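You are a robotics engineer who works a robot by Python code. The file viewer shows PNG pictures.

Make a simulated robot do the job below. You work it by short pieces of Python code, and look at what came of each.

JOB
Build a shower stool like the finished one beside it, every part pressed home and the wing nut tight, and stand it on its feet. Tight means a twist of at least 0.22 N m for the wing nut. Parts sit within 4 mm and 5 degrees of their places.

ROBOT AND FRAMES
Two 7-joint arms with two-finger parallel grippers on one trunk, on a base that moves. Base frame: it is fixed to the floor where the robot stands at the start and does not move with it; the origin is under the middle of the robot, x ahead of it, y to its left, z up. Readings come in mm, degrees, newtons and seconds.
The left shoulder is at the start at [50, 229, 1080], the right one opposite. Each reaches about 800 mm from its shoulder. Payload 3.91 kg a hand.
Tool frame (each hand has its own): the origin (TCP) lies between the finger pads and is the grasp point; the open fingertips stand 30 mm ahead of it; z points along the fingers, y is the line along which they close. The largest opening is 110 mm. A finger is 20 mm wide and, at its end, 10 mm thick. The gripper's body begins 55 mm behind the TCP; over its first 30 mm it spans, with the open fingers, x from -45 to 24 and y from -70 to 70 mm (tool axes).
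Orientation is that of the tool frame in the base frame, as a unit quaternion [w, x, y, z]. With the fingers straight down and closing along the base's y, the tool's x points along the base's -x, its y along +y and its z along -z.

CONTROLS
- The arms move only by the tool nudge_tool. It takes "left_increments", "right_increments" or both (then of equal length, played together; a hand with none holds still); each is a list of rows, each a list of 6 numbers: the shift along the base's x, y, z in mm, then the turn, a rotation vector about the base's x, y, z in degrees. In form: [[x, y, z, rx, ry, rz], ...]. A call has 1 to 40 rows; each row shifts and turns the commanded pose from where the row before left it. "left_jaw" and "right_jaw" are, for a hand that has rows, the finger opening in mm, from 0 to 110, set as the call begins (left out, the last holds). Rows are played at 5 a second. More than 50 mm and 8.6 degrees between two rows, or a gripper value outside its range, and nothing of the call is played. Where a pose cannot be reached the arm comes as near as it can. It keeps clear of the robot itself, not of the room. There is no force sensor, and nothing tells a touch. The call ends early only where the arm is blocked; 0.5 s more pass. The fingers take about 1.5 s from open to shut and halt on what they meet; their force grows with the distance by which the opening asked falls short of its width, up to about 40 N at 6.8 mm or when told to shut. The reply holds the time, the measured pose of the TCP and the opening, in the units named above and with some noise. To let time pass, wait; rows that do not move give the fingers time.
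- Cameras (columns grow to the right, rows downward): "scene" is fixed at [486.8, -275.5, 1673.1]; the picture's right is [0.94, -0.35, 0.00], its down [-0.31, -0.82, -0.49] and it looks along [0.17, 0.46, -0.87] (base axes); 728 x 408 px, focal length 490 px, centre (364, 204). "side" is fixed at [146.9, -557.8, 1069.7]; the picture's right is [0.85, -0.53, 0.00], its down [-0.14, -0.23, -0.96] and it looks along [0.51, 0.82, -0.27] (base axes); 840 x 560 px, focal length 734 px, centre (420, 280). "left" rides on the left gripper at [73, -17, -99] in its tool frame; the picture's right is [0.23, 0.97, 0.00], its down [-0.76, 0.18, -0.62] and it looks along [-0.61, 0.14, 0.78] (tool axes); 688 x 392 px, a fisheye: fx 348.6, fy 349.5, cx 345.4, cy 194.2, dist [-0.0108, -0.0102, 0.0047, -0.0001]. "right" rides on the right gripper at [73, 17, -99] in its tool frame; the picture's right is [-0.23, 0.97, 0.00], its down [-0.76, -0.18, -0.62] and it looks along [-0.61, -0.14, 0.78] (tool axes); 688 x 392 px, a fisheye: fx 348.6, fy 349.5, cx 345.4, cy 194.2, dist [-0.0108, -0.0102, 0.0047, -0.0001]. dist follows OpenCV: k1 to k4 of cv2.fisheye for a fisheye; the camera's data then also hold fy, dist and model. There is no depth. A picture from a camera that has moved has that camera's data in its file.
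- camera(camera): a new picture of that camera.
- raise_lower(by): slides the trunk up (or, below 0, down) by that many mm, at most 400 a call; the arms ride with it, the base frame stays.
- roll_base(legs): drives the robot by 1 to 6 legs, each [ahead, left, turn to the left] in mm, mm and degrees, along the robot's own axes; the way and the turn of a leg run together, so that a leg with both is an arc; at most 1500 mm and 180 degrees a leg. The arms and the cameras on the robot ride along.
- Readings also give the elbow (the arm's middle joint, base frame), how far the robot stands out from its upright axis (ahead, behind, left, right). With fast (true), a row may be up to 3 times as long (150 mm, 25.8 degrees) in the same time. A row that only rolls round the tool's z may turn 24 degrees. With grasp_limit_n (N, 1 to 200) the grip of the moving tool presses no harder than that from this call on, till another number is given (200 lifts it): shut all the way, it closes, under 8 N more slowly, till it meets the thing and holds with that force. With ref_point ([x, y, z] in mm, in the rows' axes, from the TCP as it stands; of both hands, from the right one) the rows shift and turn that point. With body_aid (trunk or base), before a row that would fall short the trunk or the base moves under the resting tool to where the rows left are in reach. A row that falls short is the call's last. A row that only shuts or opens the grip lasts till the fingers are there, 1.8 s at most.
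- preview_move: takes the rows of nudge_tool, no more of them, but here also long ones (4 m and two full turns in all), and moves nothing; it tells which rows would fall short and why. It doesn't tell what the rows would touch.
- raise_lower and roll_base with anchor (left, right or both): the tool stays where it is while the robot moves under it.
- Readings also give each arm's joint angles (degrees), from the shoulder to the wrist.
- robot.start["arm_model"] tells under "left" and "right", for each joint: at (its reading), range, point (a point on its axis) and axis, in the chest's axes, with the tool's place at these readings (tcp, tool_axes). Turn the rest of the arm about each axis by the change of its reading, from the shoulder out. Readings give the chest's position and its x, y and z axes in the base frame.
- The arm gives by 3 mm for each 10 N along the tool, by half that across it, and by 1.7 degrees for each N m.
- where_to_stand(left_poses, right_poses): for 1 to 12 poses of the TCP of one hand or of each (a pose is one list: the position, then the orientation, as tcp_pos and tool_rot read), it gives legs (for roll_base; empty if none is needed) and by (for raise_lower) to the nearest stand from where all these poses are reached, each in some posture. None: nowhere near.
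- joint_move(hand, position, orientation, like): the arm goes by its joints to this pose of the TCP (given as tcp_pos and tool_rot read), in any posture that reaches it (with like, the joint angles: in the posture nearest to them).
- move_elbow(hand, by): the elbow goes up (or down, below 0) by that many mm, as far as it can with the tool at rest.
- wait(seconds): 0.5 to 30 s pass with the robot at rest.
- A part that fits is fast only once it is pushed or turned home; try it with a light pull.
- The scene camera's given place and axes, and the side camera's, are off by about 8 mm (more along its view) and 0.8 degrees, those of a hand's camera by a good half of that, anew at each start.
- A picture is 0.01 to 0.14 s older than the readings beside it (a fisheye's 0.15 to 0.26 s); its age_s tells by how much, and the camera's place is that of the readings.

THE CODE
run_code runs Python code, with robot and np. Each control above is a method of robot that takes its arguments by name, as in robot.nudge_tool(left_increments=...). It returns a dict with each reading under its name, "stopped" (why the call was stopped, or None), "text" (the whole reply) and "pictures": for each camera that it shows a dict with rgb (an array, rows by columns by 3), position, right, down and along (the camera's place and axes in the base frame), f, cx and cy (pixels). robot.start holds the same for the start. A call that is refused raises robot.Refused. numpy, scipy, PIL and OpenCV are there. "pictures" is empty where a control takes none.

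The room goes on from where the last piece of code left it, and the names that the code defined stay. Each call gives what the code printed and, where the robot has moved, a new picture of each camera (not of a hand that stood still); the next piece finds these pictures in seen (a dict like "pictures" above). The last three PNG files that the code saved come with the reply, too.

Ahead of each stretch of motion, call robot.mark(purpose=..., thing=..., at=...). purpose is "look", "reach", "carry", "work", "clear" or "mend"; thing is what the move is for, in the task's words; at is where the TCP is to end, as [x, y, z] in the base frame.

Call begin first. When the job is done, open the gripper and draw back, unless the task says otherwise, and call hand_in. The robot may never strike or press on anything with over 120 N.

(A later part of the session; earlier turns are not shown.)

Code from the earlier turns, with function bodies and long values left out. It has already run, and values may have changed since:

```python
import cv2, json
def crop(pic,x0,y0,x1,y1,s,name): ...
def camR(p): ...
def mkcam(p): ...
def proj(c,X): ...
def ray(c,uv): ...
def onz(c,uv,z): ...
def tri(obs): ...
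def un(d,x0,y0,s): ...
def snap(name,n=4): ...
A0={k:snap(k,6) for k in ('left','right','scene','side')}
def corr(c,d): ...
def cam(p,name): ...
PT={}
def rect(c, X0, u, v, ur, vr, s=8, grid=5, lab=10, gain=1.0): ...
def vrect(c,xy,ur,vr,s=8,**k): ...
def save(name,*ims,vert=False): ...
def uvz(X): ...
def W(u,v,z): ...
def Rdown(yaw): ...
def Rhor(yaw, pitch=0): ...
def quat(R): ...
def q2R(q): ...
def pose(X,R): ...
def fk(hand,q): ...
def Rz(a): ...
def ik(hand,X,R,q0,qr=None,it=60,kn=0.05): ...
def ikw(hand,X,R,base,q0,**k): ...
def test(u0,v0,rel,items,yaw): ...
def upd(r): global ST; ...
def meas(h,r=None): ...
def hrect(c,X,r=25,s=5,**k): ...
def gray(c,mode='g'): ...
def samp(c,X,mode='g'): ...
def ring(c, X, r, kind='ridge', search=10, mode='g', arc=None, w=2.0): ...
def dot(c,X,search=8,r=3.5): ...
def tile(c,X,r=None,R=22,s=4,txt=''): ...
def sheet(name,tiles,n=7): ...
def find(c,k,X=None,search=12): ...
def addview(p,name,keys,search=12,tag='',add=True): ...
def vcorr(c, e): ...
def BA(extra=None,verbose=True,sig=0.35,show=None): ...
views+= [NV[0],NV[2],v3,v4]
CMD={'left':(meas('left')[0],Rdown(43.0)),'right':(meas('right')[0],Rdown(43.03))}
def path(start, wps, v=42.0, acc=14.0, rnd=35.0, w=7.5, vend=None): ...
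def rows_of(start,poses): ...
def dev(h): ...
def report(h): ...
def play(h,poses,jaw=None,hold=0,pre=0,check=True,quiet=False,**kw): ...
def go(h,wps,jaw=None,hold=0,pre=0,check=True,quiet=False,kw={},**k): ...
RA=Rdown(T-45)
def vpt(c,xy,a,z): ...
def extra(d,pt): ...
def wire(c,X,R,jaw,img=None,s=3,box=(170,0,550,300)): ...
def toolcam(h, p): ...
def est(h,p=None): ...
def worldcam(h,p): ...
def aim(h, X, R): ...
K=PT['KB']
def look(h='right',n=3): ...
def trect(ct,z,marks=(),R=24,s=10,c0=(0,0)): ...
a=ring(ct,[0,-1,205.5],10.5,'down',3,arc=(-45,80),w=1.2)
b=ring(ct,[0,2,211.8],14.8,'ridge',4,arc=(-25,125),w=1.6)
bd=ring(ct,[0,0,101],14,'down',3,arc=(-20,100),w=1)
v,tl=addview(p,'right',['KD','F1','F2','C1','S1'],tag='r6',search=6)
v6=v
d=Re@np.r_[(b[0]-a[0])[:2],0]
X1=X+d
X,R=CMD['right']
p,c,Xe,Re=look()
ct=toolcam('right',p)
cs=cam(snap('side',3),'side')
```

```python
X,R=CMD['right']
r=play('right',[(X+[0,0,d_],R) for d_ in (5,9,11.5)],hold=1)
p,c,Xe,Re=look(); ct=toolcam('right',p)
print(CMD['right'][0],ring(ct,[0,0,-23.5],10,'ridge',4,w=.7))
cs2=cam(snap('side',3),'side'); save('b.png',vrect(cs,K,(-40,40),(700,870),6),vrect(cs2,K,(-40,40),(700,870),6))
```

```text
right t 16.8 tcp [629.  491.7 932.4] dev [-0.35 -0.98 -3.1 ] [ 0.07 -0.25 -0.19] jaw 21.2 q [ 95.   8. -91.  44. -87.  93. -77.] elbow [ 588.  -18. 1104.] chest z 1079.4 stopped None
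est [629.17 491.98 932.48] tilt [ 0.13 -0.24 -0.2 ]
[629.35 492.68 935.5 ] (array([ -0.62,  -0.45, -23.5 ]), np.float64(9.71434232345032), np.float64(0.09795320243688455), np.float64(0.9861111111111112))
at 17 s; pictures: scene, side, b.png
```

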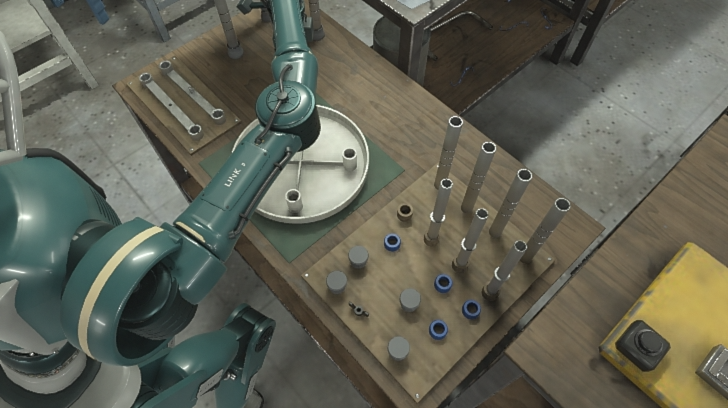

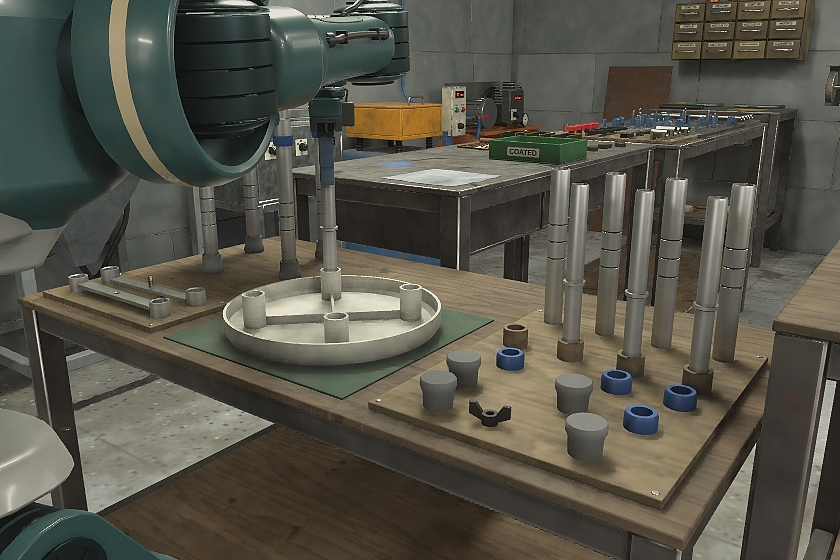

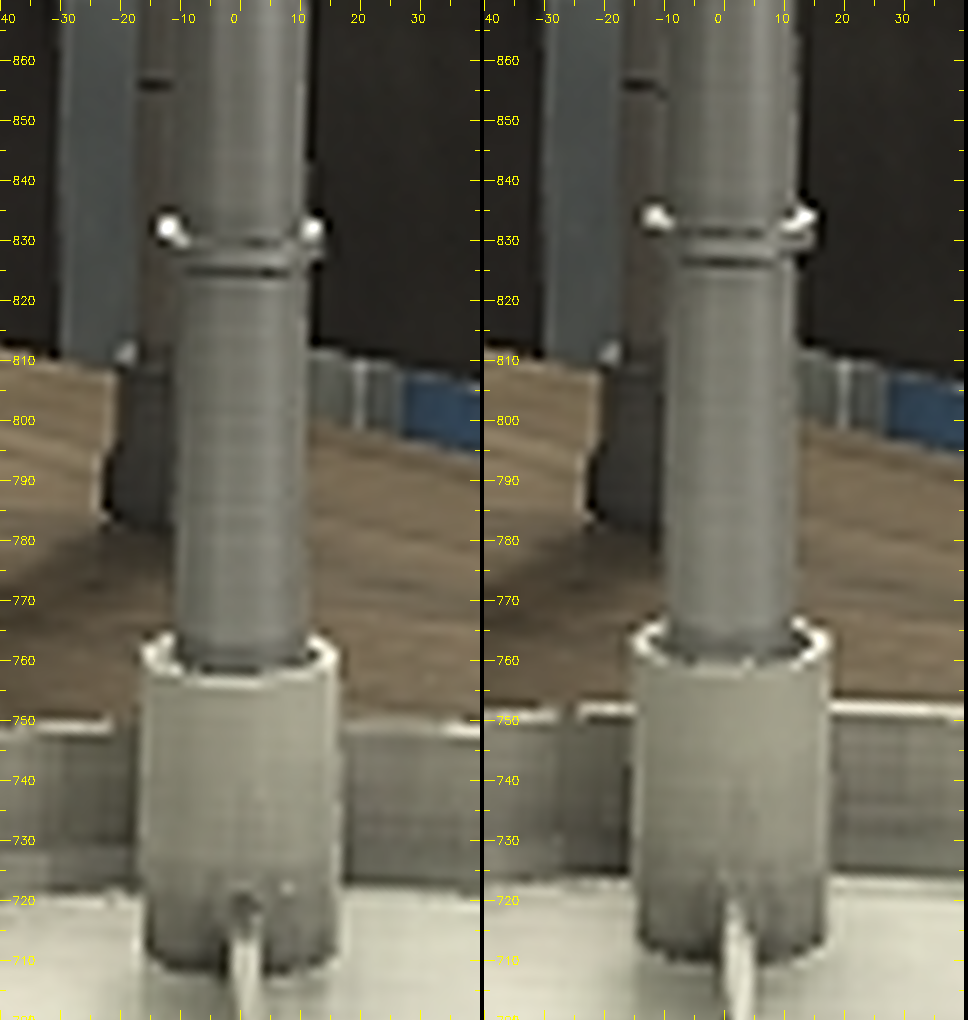

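```python
H='right'
def fl(X): return [float(a) for a in X]
def release_and_reach(thing_old,down,jaw,wps,thing,rnd=30,hold=1,pre=2):
    X,R=CMD[H]
    if down: play(H,[(X-[0,0,down*.6],R),(X-[0,0,down],R)],quiet=True)
    robot.mark(purpose='reach',thing=thing,at=fl(wps[-1][0]))
    return go(H,wps,jaw=jaw,pre=pre,hold=hold,rnd=rnd)
def leg_offset(ztop):
    p,c,Xe,Re=look(H); ct=toolcam(H,p); a=ring(ct,[0,0,Xe[2]-ztop],9.7,'ridge',7,w=.7); print('top in tool',a); return p,ct,a,Xe,Re
X,R=CMD[H]
play(H,[(X-[0,0,3.5],R),(X-[0,0,6],R)])
X,R=CMD[H]
robot.mark(purpose='clear',thing='leg',at=fl(np.r_[X[:2],1005]))
L=PT['L2']
ps_=path(CMD[H],[(np.r_[X[:2],1015],RA),(np.r_[L[:2],1015],RA),(np.r_[L[:2],915],RA)],rnd=[28,38])
print(len(ps_))
robot.mark(purpose='reach',thing='leg',at=fl(np.r_[L[:2],915]))
play(H,ps_,jaw=44,pre=2,hold=1)
p,ct,a,Xe,Re=leg_offset(939.6)
```

```text
right t 17.5 tcp [628.4 494.  931.3] dev [-0.95  1.32  1.8 ] [-0.02 -0.11 -0.19] jaw 21.2 q [ 95.   7. -91.  43. -87.  93. -78.] elbow [ 588.  -17. 1105.] chest z 1079.5 stopped None
17
right t 22.0 tcp [784.8  98.  915.4] dev [-2.52  0.92  0.4 ] [ 0.    0.   -0.19] jaw 43.9 q [  96.   73.  -93.   84.  -89.   93. -103.] elbow [ 498. -341. 1091.] chest z 1079.5 stopped None
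est [784.91  98.18 914.79] tilt [-0.06 -0.04 -0.18]
top in tool (array([ -2.4 ,  -0.47, -24.81]), np.float64(9.634842275434481), np.float64(0.09365960410763385), np.float64(1.0))
at 22 s; pictures: scene, right, side
```

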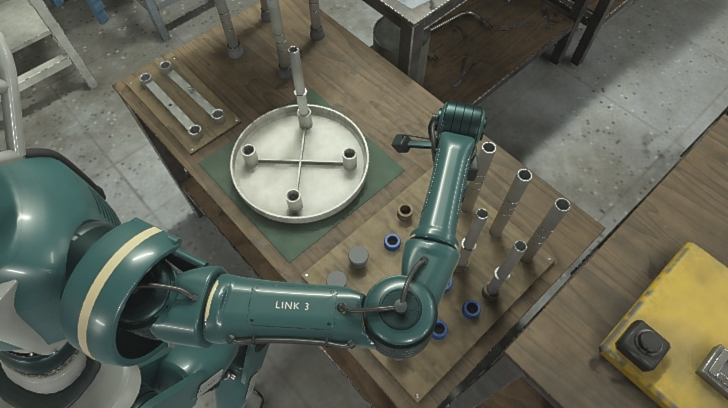

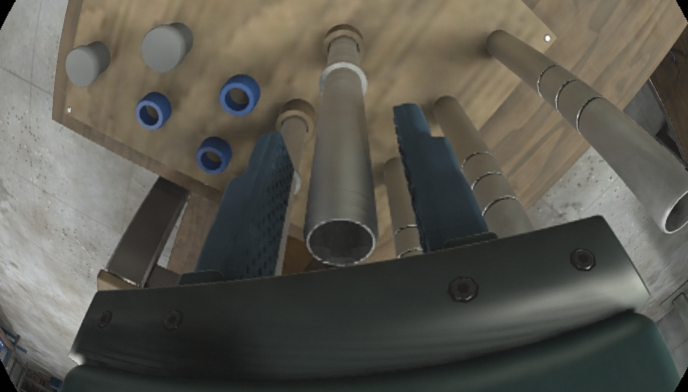

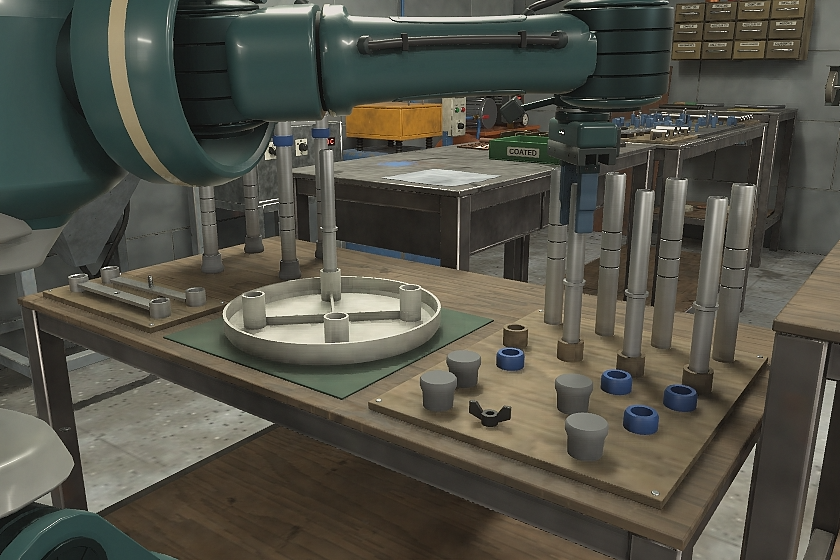

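```python
BIAS={'right':np.array([1.6,-0.6,-0.3]),'left':np.zeros(3)}
cc0=cam(A0['scene'],'scene'); KS0={k:ring(cc0,PT[k],14.8,'ridge',3,w=2.5)[0] for k in ('KA','KB','KC','KD')}
K0={k:PT[k].copy() for k in KS0}; KN={k:K0[k].copy() for k in K0}
def seat_now(keys):
    cc=cam(snap('scene',4),'scene')
    for k in keys:
        x=ring(cc,KN[k],14.8,'ridge',4,w=2.5); KN[k]=K0[k]+x[0]-KS0[k]; print(k,KN[k],'moved',(x[0]-KS0[k])[:2],x[1:])
seat_now(['KA','KC','KD'])
def grip_centre(a,ref=(-0.5,-0.4),hold=3,**kw):
    X,R=CMD[H]; d=np.r_[a[0][:2]-np.array(ref),0]
    return play(H,[(X+R@d,R)],jaw=0,hold=hold,**kw)
def carry_leg(k,ztop_tool):
    X,R=CMD[H]; K=KN[k]+BIAS[H]; zb=229+ztop_tool
    robot.mark(purpose='carry',thing='leg',at=fl(np.r_[KN[k][:2],931]))
    go(H,[(X+[0,0,75],RA),(np.r_[K[:2],990],RA),(np.r_[K[:2],760.9+zb+6],RA)],rnd=[35,12],hold=2)
    return leg_align(zb,k)
def leg_align(zb,k):
    p,c,Xe,Re=look(H); ct=toolcam(H,p)
    a=ring(ct,[0.5,-0.3,zb],10.55,'down',2.5,arc=(-45,80),w=1.2); print('leg end',a)
    g=Re.T@(KN[k]-Xe); print('expected',g)
    b=ring(ct,[g[0],g[1],Xe[2]-760.9],14.8,'ridge',3.5,arc=(-50,100),w=1.6); print('socket',b)
    cs=cam(snap('side',3),'side')
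    save('a.png',trect(ct,208,[(a[0],a[1],(255,0,0)),(b[0],b[1],(0,90,255))],s=12),vrect(cs,KN[k],(-30,30),(735,805),8))
    d=Re@np.r_[(b[0]-a[0])[:2],0]; print('shift',d,'tool',(b[0]-a[0])[:2]); return d,Xe
grip_centre(a); zt=a[0][2]
d,Xe=carry_leg('KA',zt)
```

```text
KA [476.03 432.71 760.89] moved [1.52 2.19] (np.float64(15.027435518364156), np.float64(0.29044593916347416), np.float64(1.0))
KC [689.06 340.41 760.92] moved [1.71 2.12] (np.float64(14.831883906475142), np.float64(0.2869888023647036), np.float64(1.0))
KD [536.62 280.08 760.84] moved [1.78 2.13] (np.float64(14.85922339034919), np.float64(0.2996669141197703), np.float64(1.0))
right t 22.9 tcp [787.8  98.  914.9] dev [-1.24  1.73 -0.1 ] [ 0.09 -0.14 -0.19] jaw 21.2 q [  96.   73.  -93.   83.  -89.   93. -104.] elbow [ 499. -342. 1091.] chest z 1079.5 stopped None
right t 26.6 tcp [476.4 430.6 969.9] dev [-1.23 -1.51 -1.19] [ 0.09 -0.14 -0.19] jaw 21.2 q [102.  18. -91.  90. -79.  93. -42.] elbow [ 594.  -79. 1140.] chest z 1079.7 stopped None
est [476.42 430.4  970.32] tilt [ 0.08 -0.1  -0.17]
leg end (array([  0.93,  -0.2 , 204.19]), np.float64(10.607470423840759), np.float64(0.180591375578949), np.float64(1.0))
expected [  1.5    1.56 209.43]
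socket (array([  1.91,   2.53, 209.42]), np.float64(14.81639037505036), np.float64(0.018081045421750375), np.float64(1.0))
shift [0.18 2.89 0.  ] tool [0.98 2.73]
at 27 s; pictures: scene, right, side, a.png
```

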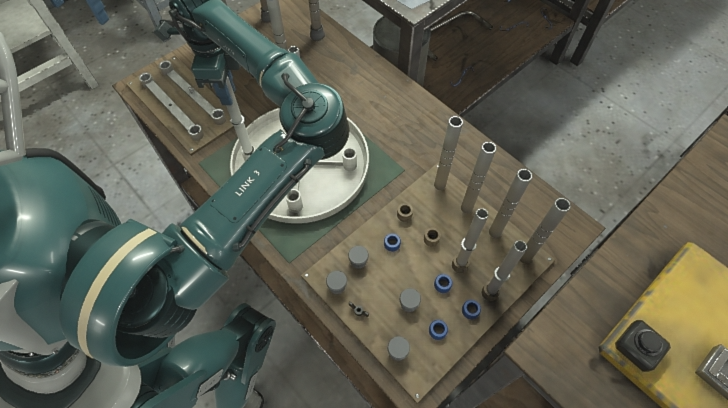

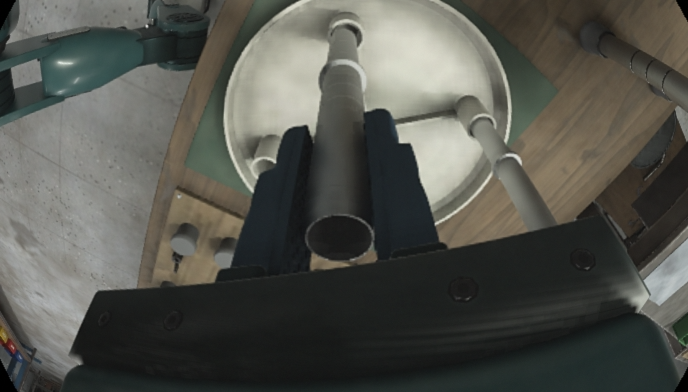

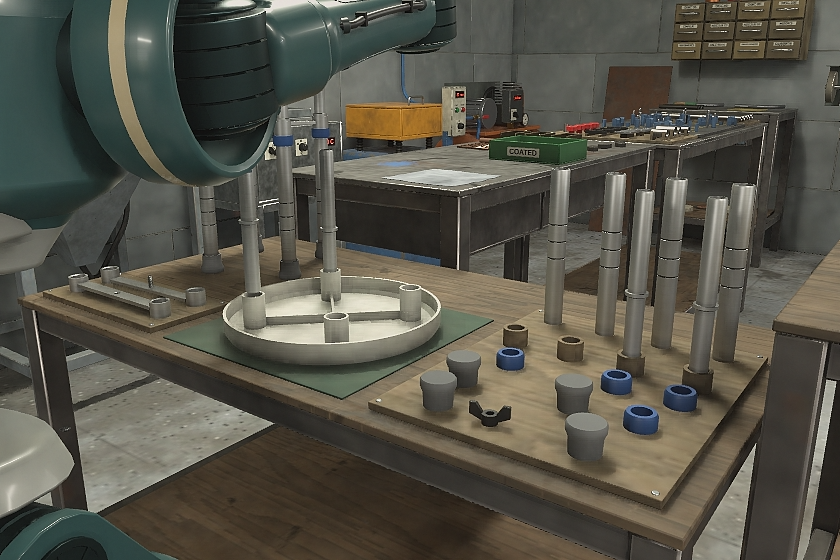

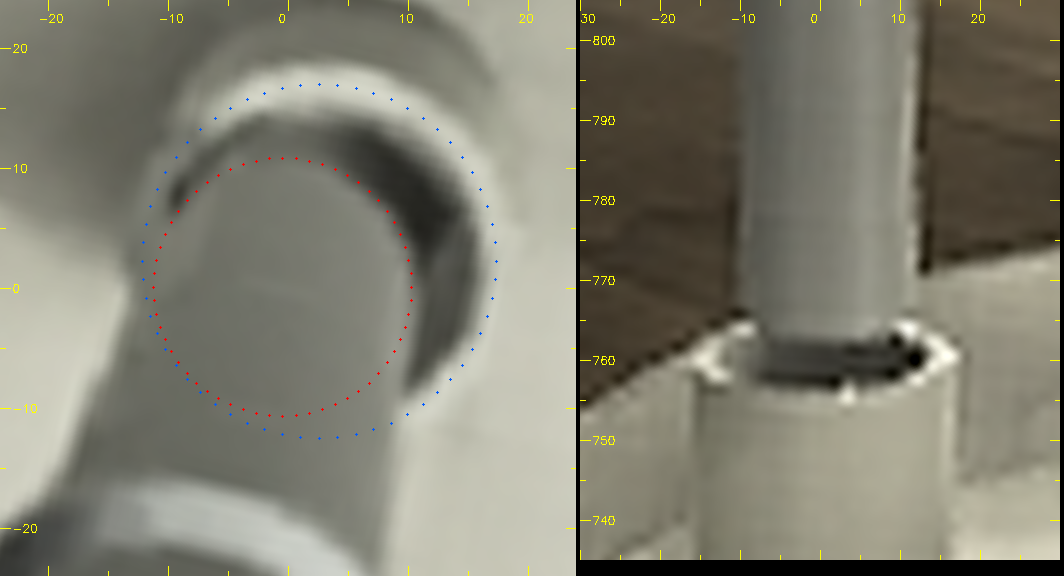

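```python
def press_in(d,zhome,over=7.5,first=(1,3,7),vmax=9,hold=1):
    X,R=CMD[H]; X1=X+d; tot=X1[2]-(zhome-over); ds=list(first)
    while ds[-1]<tot-1e-6:
        rem=tot-ds[-1]; ds.append(min(tot,ds[-1]+(vmax if rem>over+vmax+4 else 4)))
    return play(H,[(X1-[0,0,q],R) for q in ds],hold=hold)
def sidepic(): return cam(snap('side',3),'side')
def pull(zto,hold=1):
    X,R=CMD[H]; dz=zto-X[2]
    return play(H,[(X+[0,0,dz*f],R) for f in (.45,.8,1)],hold=hold)
zh=930.7+zt+23.5
robot.mark(purpose='work',thing='leg',at=fl(np.r_[KN['KA'][:2],zh]))
press_in(d,zh); Xe,_=est(H); print('home',zh,'at',Xe); c1=sidepic()
assert abs(Xe[2]-zh)<2
pull(zh+4.5); print(est(H)[0]); c2=sidepic()
save('b.png',*[vrect(c_,KN['KA'],(-40,40),(700,850),6) for c_ in (c1,c2)])
```

```text
right t 29.1 tcp [476.4 434.3 929.3] dev [-1.41 -0.71  7.41] [-0.02 -0.11 -0.19] jaw 21.2 q [ 98.  18. -93.  90. -83.  90. -42.] elbow [ 598.  -69. 1117.] chest z 1078.6 stopped None
home 929.394422229691 at [476.68 434.25 929.43]
right t 30.1 tcp [476.7 433.8 930.9] dev [-1.11 -1.21 -2.99] [ 0.    0.   -0.19] jaw 21.2 q [ 98.  18. -93.  90. -82.  90. -42.] elbow [ 598.  -79. 1119.] chest z 1079.2 stopped None
[477.35 433.72 930.75]
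at 30 s; pictures: scene, right, side, b.png
```

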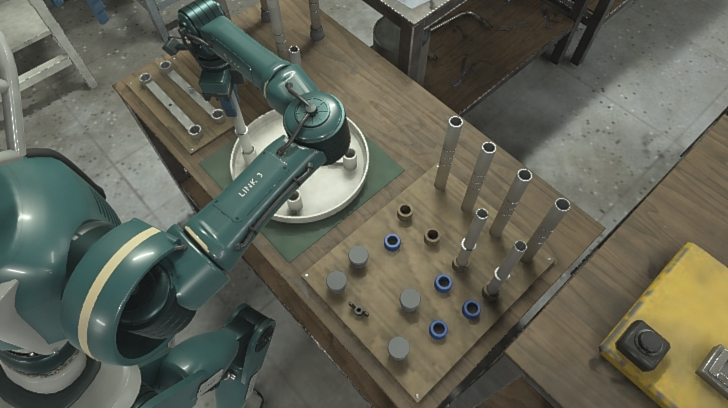

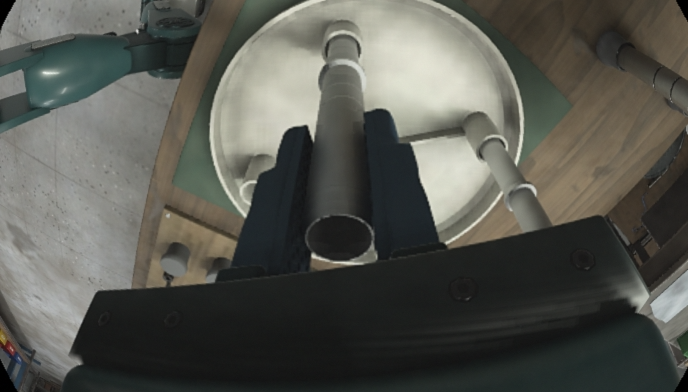

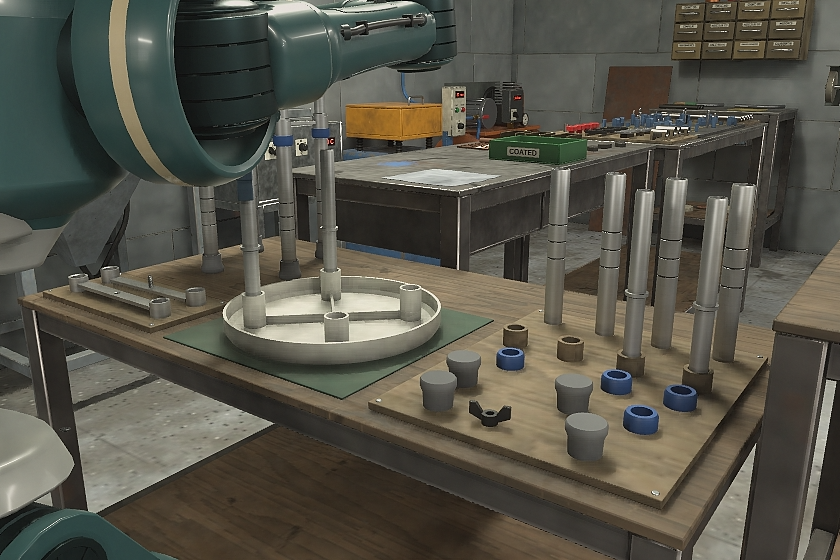

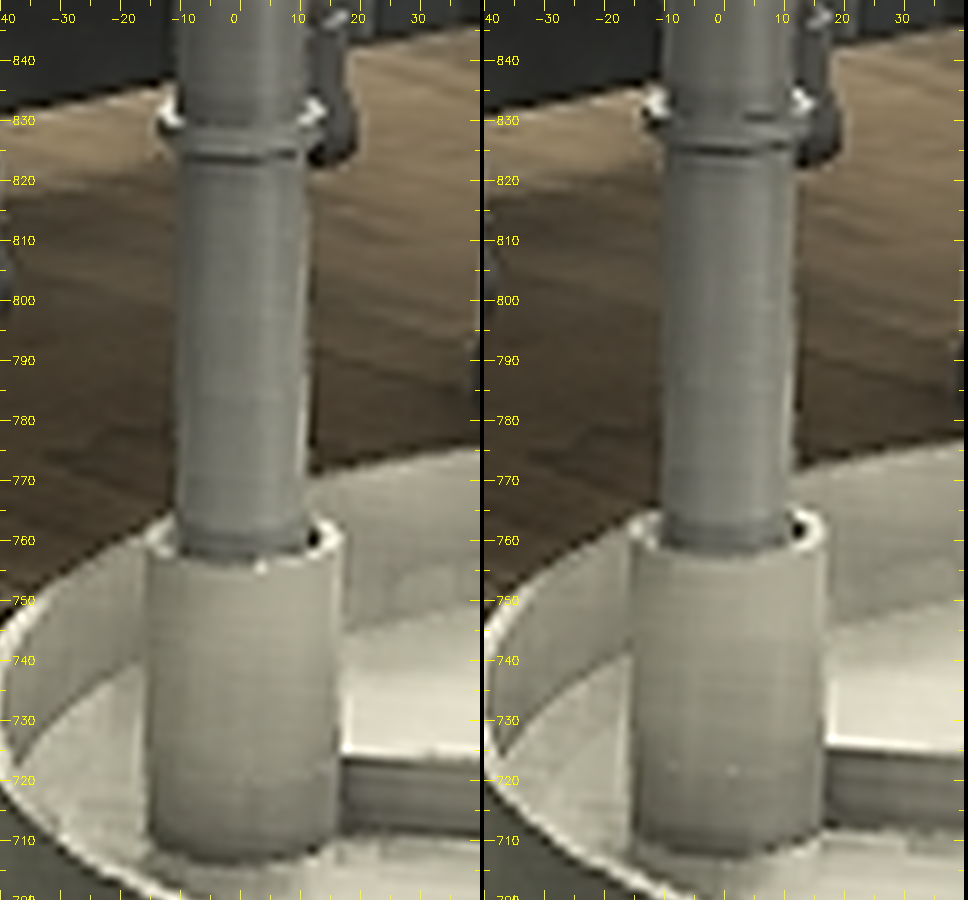

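```python
def next_leg(zh,Lk):
    X,R=CMD[H]
    play(H,[(np.r_[X[:2],zh+1],R),(np.r_[X[:2],zh-1],R)],quiet=True)
    X,R=CMD[H]; L=PT[Lk]+BIAS[H]
    robot.mark(purpose='reach',thing='leg',at=fl(np.r_[PT[Lk][:2],915]))
    go(H,[(np.r_[X[:2],1018],RA),(np.r_[L[:2],1018],RA),(np.r_[L[:2],915],RA)],rnd=[28,38],jaw=44,pre=2,hold=1)
    return leg_offset(939.6)
p,ct,a,Xe,Re=next_leg(zh,'L3')
seat_now(['KC','KD'])
assert np.abs(a[0][:2]).max()<5 and a[3]>.8
grip_centre(a); zt=a[0][2]
d,Xe=carry_leg('KC',zt)
```

```text
right t 35.8 tcp [818.3  18.6 914.2] dev [-0.55 -1.7  -0.8 ] [-0.11  0.02 -0.19] jaw 43.9 q [  93.   79.  -89.   76.  -90.   93. -117.] elbow [ 477. -360. 1088.] chest z 1081.7 stopped None
est [818.3   18.14 914.14] tilt [-0.09 -0.1  -0.19]
top in tool (array([  1.99,   1.79, -25.46]), np.float64(9.554084463725475), np.float64(0.00493341578707529), np.float64(1.0))
KC [689.1  340.38 760.92] moved [1.75 2.09] (np.float64(14.866372258005152), np.float64(0.3743592020720481), np.float64(1.0))
KD [536.69 280.22 760.84] moved [1.85 2.27] (np.float64(14.732110879139709), np.float64(0.2944040924058431), np.float64(1.0))
right t 36.7 tcp [816.5  22.7 914. ] dev [-0.93 -0.6  -1.  ] [-0.11  0.02 -0.19] jaw 21.0 q [  92.   79.  -89.   76.  -90.   94. -116.] elbow [ 477. -360. 1088.] chest z 1081.7 stopped None
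right t 39.8 tcp [691.5 341.4 968.8] dev [ 0.8   1.62 -1.64] [-0.11  0.02 -0.3 ] jaw 21.0 q [100.  38. -90.  74. -84.  97. -77.] elbow [ 592. -181. 1119.] chest z 1076.8 stopped None
est [691.25 341.54 969.01] tilt [-0.03 -0.08 -0.28]
leg end (array([ -0.76,  -0.41, 203.54]), np.float64(10.600064739547813), np.float64(0.09628112432983915), np.float64(1.0))
expected [  1.83  -1.93 208.08]
socket (array([  2.75,  -0.28, 208.11]), np.float64(14.816015270351604), np.float64(0.09132607685426741), np.float64(1.0))
shift [-3.17  1.52 -0.01] tool [3.51 0.13]
at 40 s; pictures: scene, right, side, a.png
```

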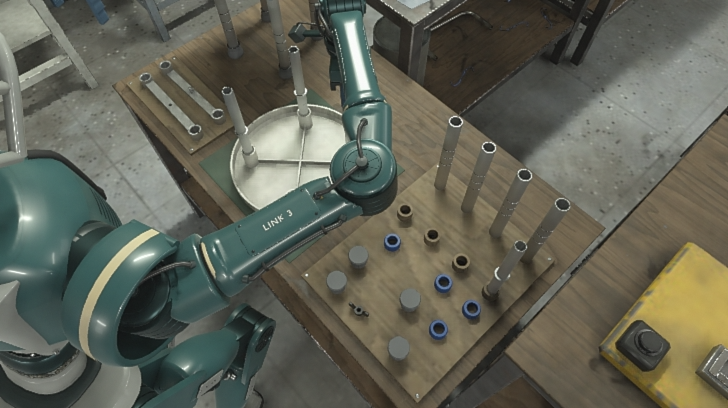

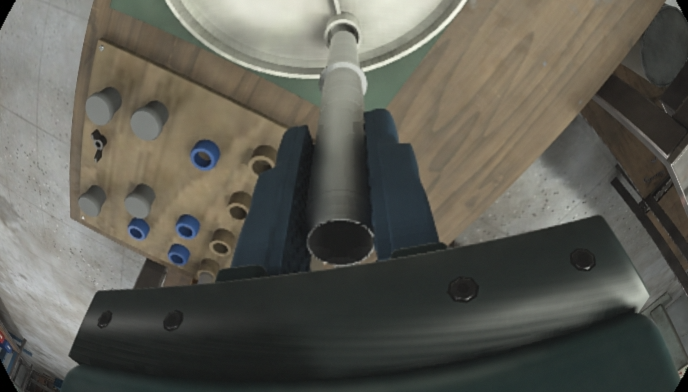

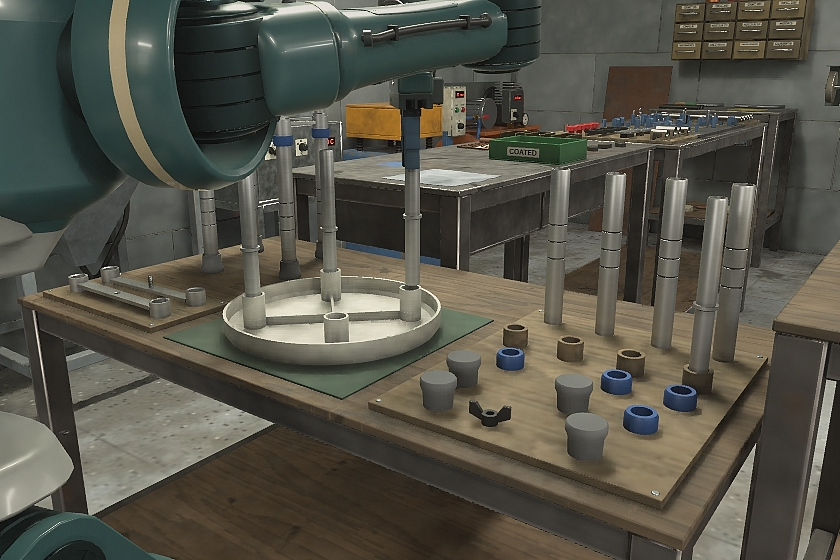

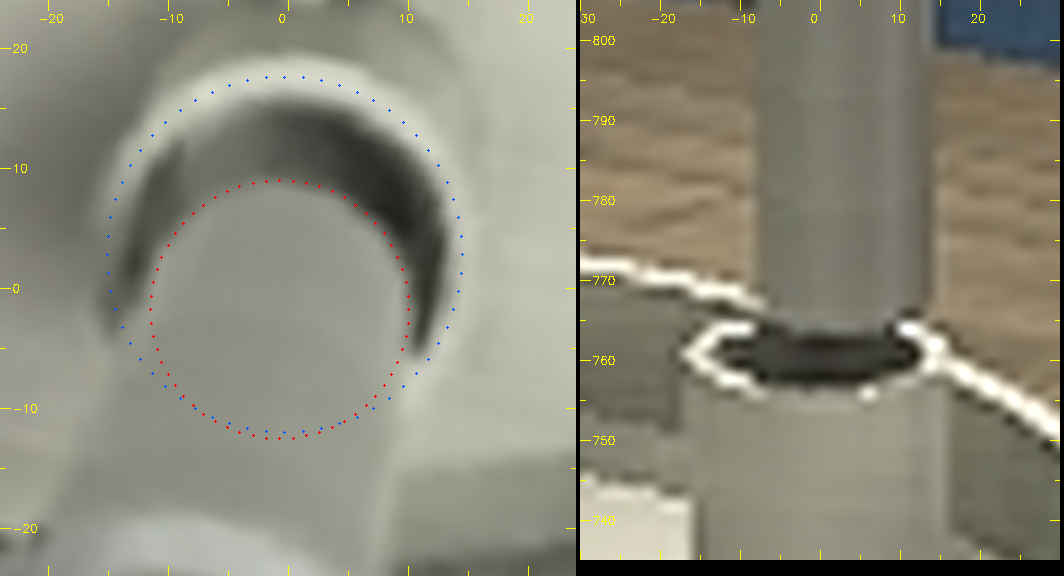

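```python
def seat_leg(d,zt,k):
    zh=930.7+zt+23.5
    robot.mark(purpose='work',thing='leg',at=fl(np.r_[KN[k][:2],zh]))
    press_in(d,zh,first=(0.5,2,5)); Xe,_=est(H); print('home',zh,'at',Xe); c1=sidepic()
    assert abs(Xe[2]-zh)<2
    pull(zh+4.5); print(est(H)[0]); c2=sidepic()
    save('b.png',*[vrect(c_,KN[k],(-40,40),(700,850),6) for c_ in (c1,c2)])
    return zh
zh=seat_leg(d,zt,'KC')
```

```text
right t 42.4 tcp [688.3 342.  930.1] dev [0.77 0.7  8.86] [-0.02 -0.11 -0.3 ] jaw 21.0 q [ 96.  38. -91.  76. -86.  93. -76.] elbow [ 595. -181. 1101.] chest z 1075.2 stopped None
home 928.7375601062508 at [687.88 342.53 929.94]
right t 43.3 tcp [687.1 340.9 930.7] dev [-0.43 -0.4  -2.54] [-0.18 -0.31 -0.64] jaw 21.0 q [ 96.  39. -93.  77. -86.  92. -75.] elbow [ 592. -181. 1106.] chest z 1078.2 stopped None
[687.16 340.69 930.  ]
at 43 s; pictures: scene, right, side, b.png
```

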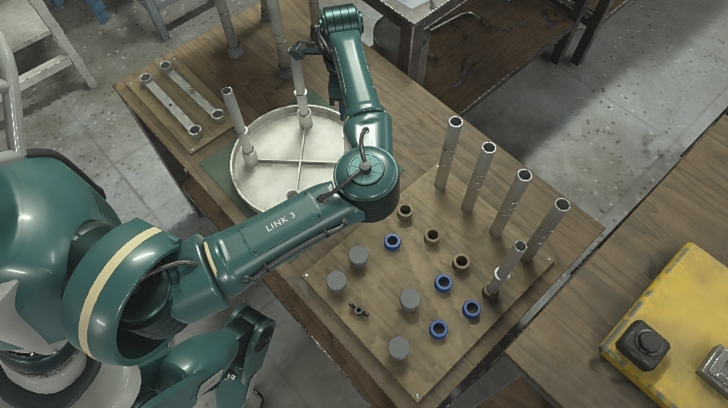

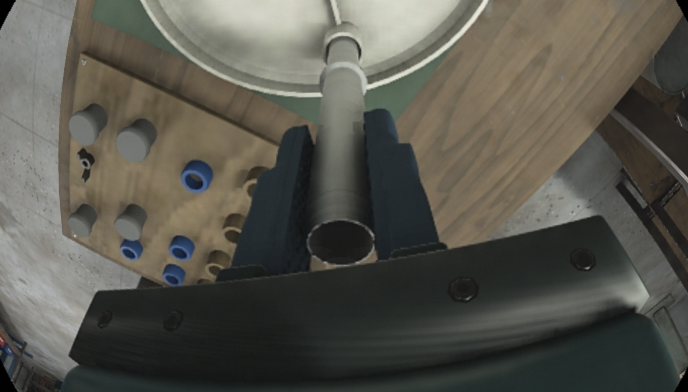

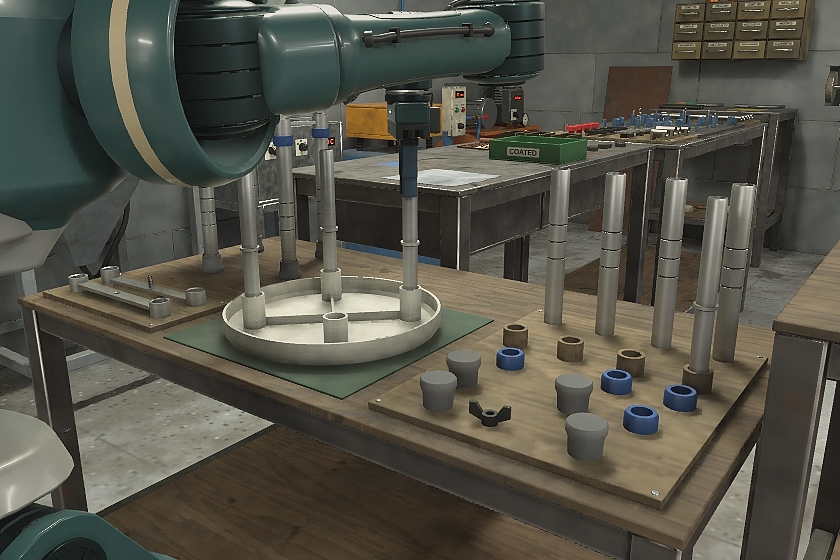

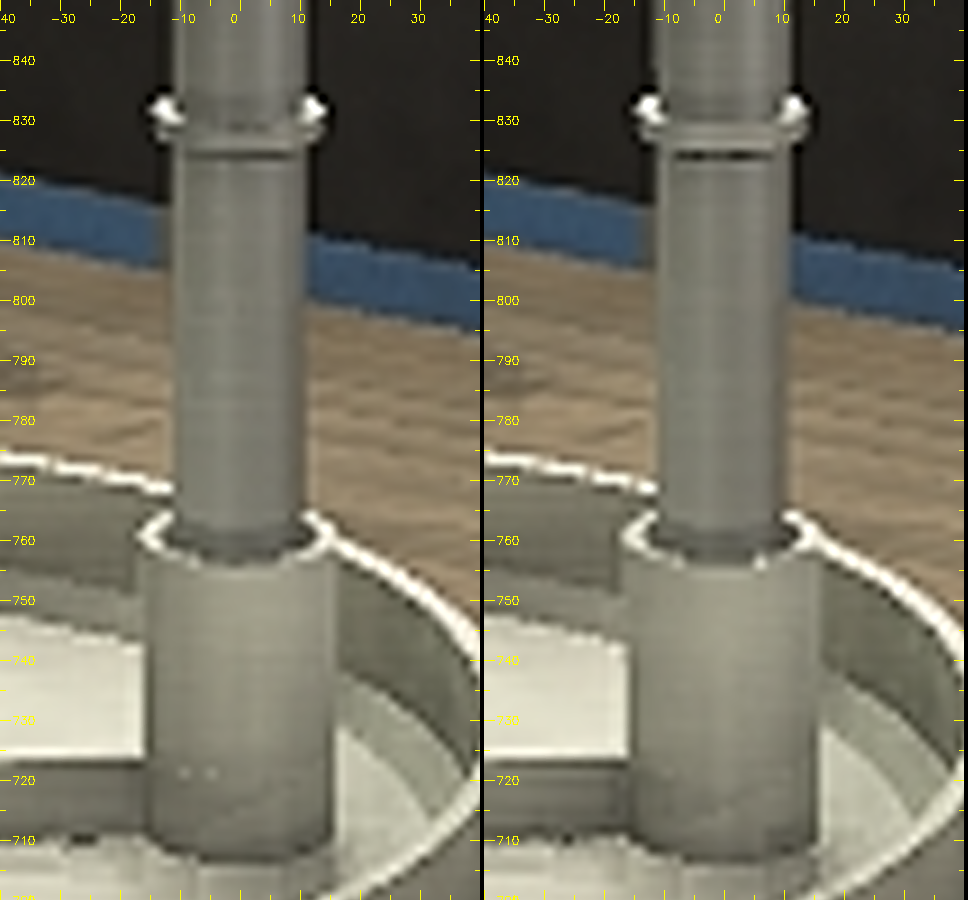

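```python
c1=sidepic(); X,R=CMD[H]
play(H,[(X+[0,0,2.2],R)],hold=1); print(est(H)[0]); c2=sidepic()
save('b.png',*[vrect(c_,KN['KC'],(-40,40),(700,850),6) for c_ in (c1,c2)])
def vshift(c1,c2,xy,ur,vr):
    a,b=[vrect(c_,xy,ur,vr,4,grid=0).mean(2).astype(np.float32) for c_ in (c1,c2)]
    w=np.eye(2,3,dtype=np.float32)
    try: cc_,w=cv2.findTransformECC(a,b,w,cv2.MOTION_TRANSLATION,(3,100,1e-6),None,5)
    except Exception as e: return 'fail'
    return np.array([w[0,2]/4,-w[1,2]/4])
print('bead',vshift(c1,c2,KN['KC'],(-17,17),(815,842)),'socket',vshift(c1,c2,KN['KC'],(-30,35),(700,745)))
```

```text
right t 44.0 tcp [687.1 342.9 931.7] dev [-0.43  1.6  -3.74] [-0.43 -0.38 -0.19] jaw 21.0 q [ 97.  38. -93.  76. -86.  93. -76.] elbow [ 593. -187. 1107.] chest z 1078.3 stopped None
[686.5  342.84 932.18]
bead [0.32 2.49] socket [1.2  2.83]
at 44 s; pictures: scene, side, b.png
```

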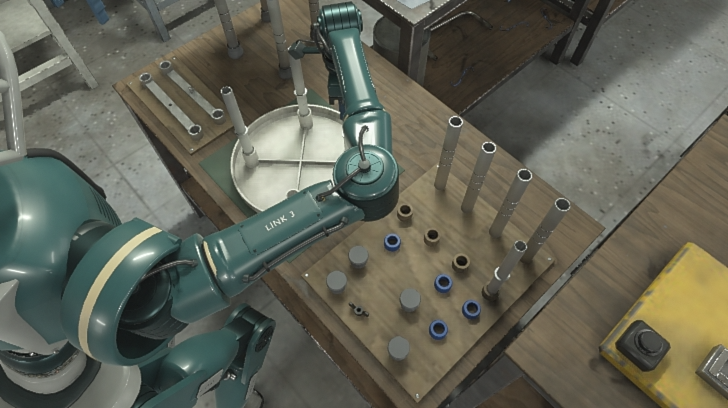

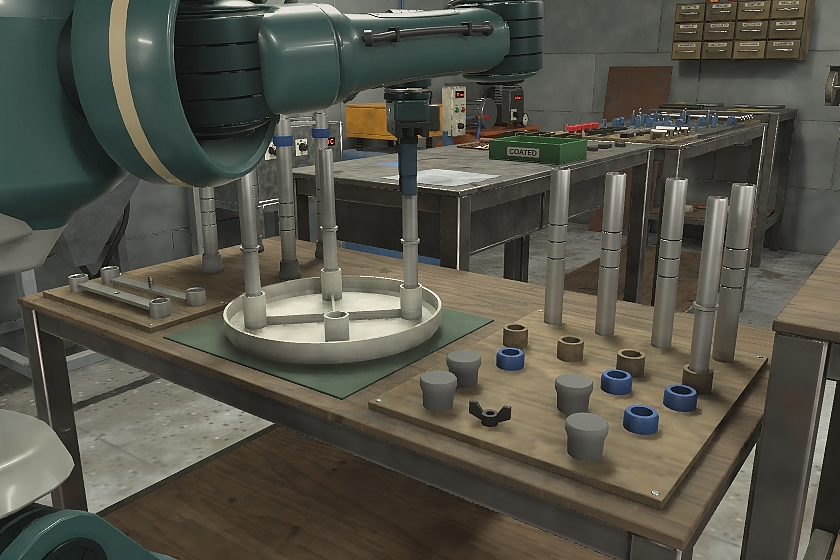

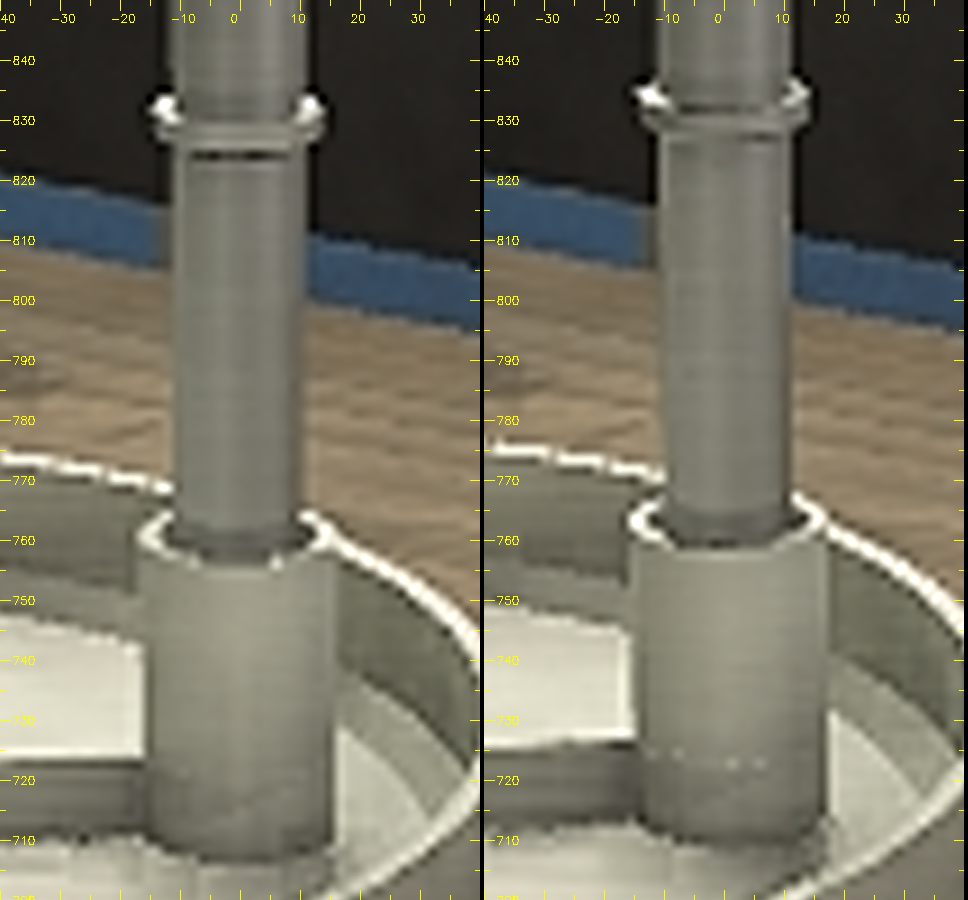

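```python
p,ct,a,Xe,Re=next_leg(929.3,'L4')
seat_now(['KD'])
assert np.abs(a[0][:2]).max()<5 and a[3]>.8
grip_centre(a); zt=a[0][2]
d,Xe=carry_leg('KD',zt)
```

```text
right t 49.3 tcp [846.5 -55.9 915.3] dev [-2.63  0.14  0.3 ] [-0.11  0.02 -0.19] jaw 44.0 q [  94.   81.  -91.   64.  -91.   94. -131.] elbow [ 465. -365. 1087.] chest z 1080.8 stopped None
est [846.86 -55.88 915.07] tilt [-0.14 -0.03 -0.15]
top in tool (array([  0.95,   0.4 , -24.53]), np.float64(9.51748879764634), np.float64(0.09167759351390181), np.float64(0.9722222222222222))
KD [536.97 278.69 760.84] moved [2.13 0.74] (np.float64(14.910792375382975), np.float64(0.2781491342990954), np.float64(1.0))
right t 50.1 tcp [845.3 -55.2 914. ] dev [-2.82 -0.46 -1.  ] [ 0.    0.   -0.19] jaw 21.1 q [  94.   81.  -90.   64.  -91.   94. -130.] elbow [ 465. -367. 1087.] chest z 1080.7 stopped None
right t 53.8 tcp [535.7 278.3 970.4] dev [-2.87  0.21 -0.97] [ 0.    0.   -0.19] jaw 21.1 q [103.  49. -90. 115. -78.  95. -47.] elbow [ 571. -241. 1133.] chest z 1081.3 stopped None
est [536.2  278.92 970.64] tilt [-0.08 -0.01 -0.26]
leg end (array([ -0.86,  -0.35, 204.47]), np.float64(10.601497596806194), np.float64(0.16595950703390194), np.float64(1.0))
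expected [ -0.65   0.36 209.79]
socket (array([ -0.56,   1.12, 209.74]), np.float64(15.12835231382986), np.float64(0.06110376853048294), np.float64(1.0))
shift [ 0.31  1.47 -0.  ] tool [0.3  1.47]
at 54 s; pictures: scene, right, side, a.png
```

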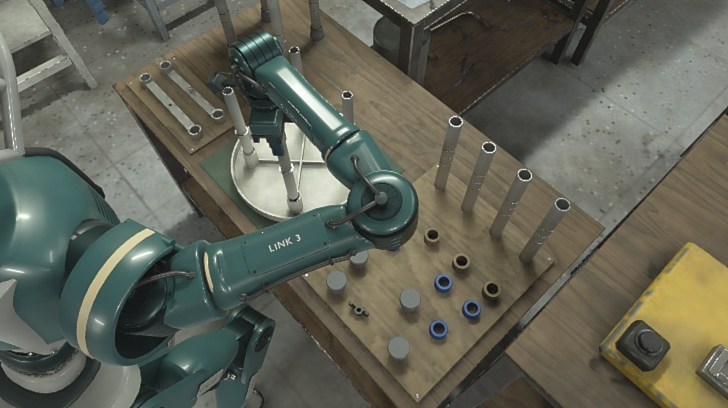

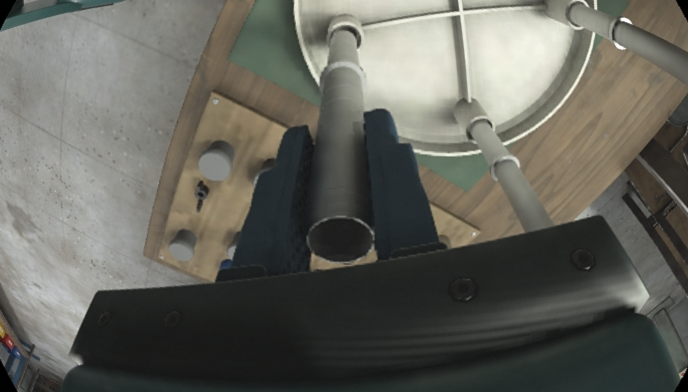

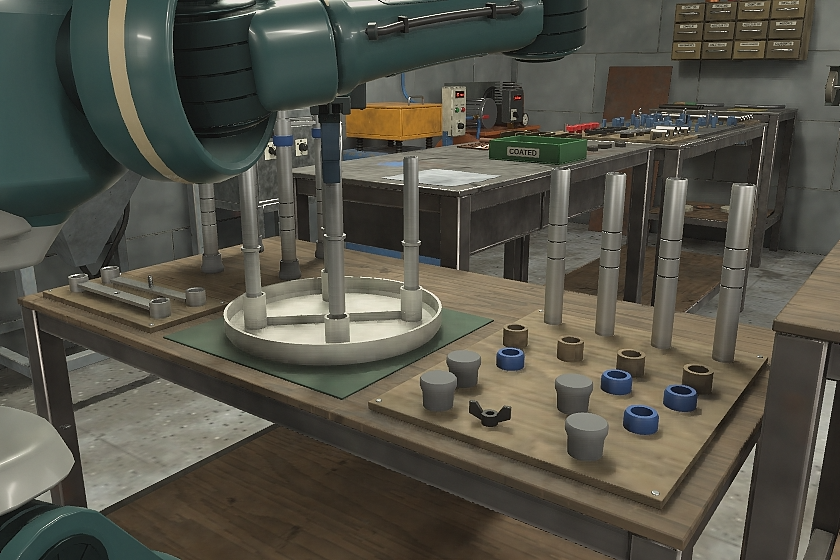

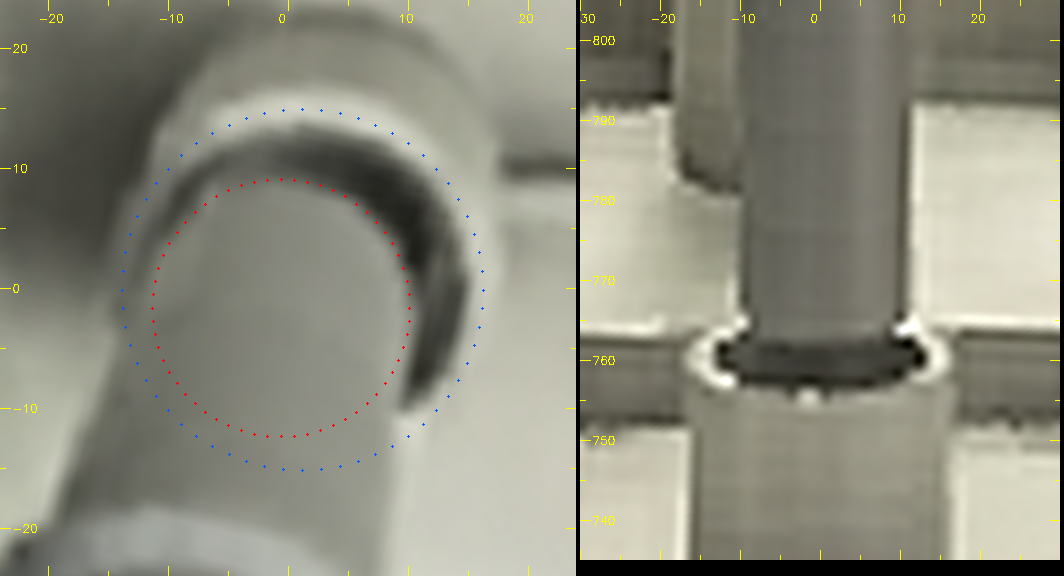

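```python
zh=930.7+zt+23.5; k='KD'
robot.mark(purpose='work',thing='leg',at=fl(np.r_[KN[k][:2],zh]))
press_in(d,zh,over=8,first=(0.5,2,5)); Xe,_=est(H); print('home',zh,'at',Xe); c1=sidepic()
assert abs(Xe[2]-zh)<2
pull(zh+6.3); print(est(H)[0]); c2=sidepic()
save('b.png',*[vrect(c_,KN[k],(-40,40),(700,850),6) for c_ in (c1,c2)])
print('bead',vshift(c1,c2,KN[k],(-17,17),(815,842)),'socket',vshift(c1,c2,KN[k],(-30,35),(720,765)))
```

```text
right t 56.3 tcp [537.1 281.5 929.9] dev [-1.78  1.94  8.23] [ 0.14  0.09 -0.05] jaw 21.1 q [ 98.  49. -92. 116. -83.  91. -47.] elbow [ 571. -239. 1113.] chest z 1083.4 stopped None
home 929.671978046275 at [537.09 281.15 930.38]
right t 57.3 tcp [537.6 280.1 931.6] dev [-1.28  0.54 -4.37] [-0.27  0.41  0.06] jaw 21.1 q [100.  49. -94. 116. -82.  91. -47.] elbow [ 570. -239. 1118.] chest z 1080.2 stopped None
[537.81 280.21 932.82]
bead [1.25 1.57] socket [1.21 1.32]
at 57 s; pictures: scene, right, side, b.png
```

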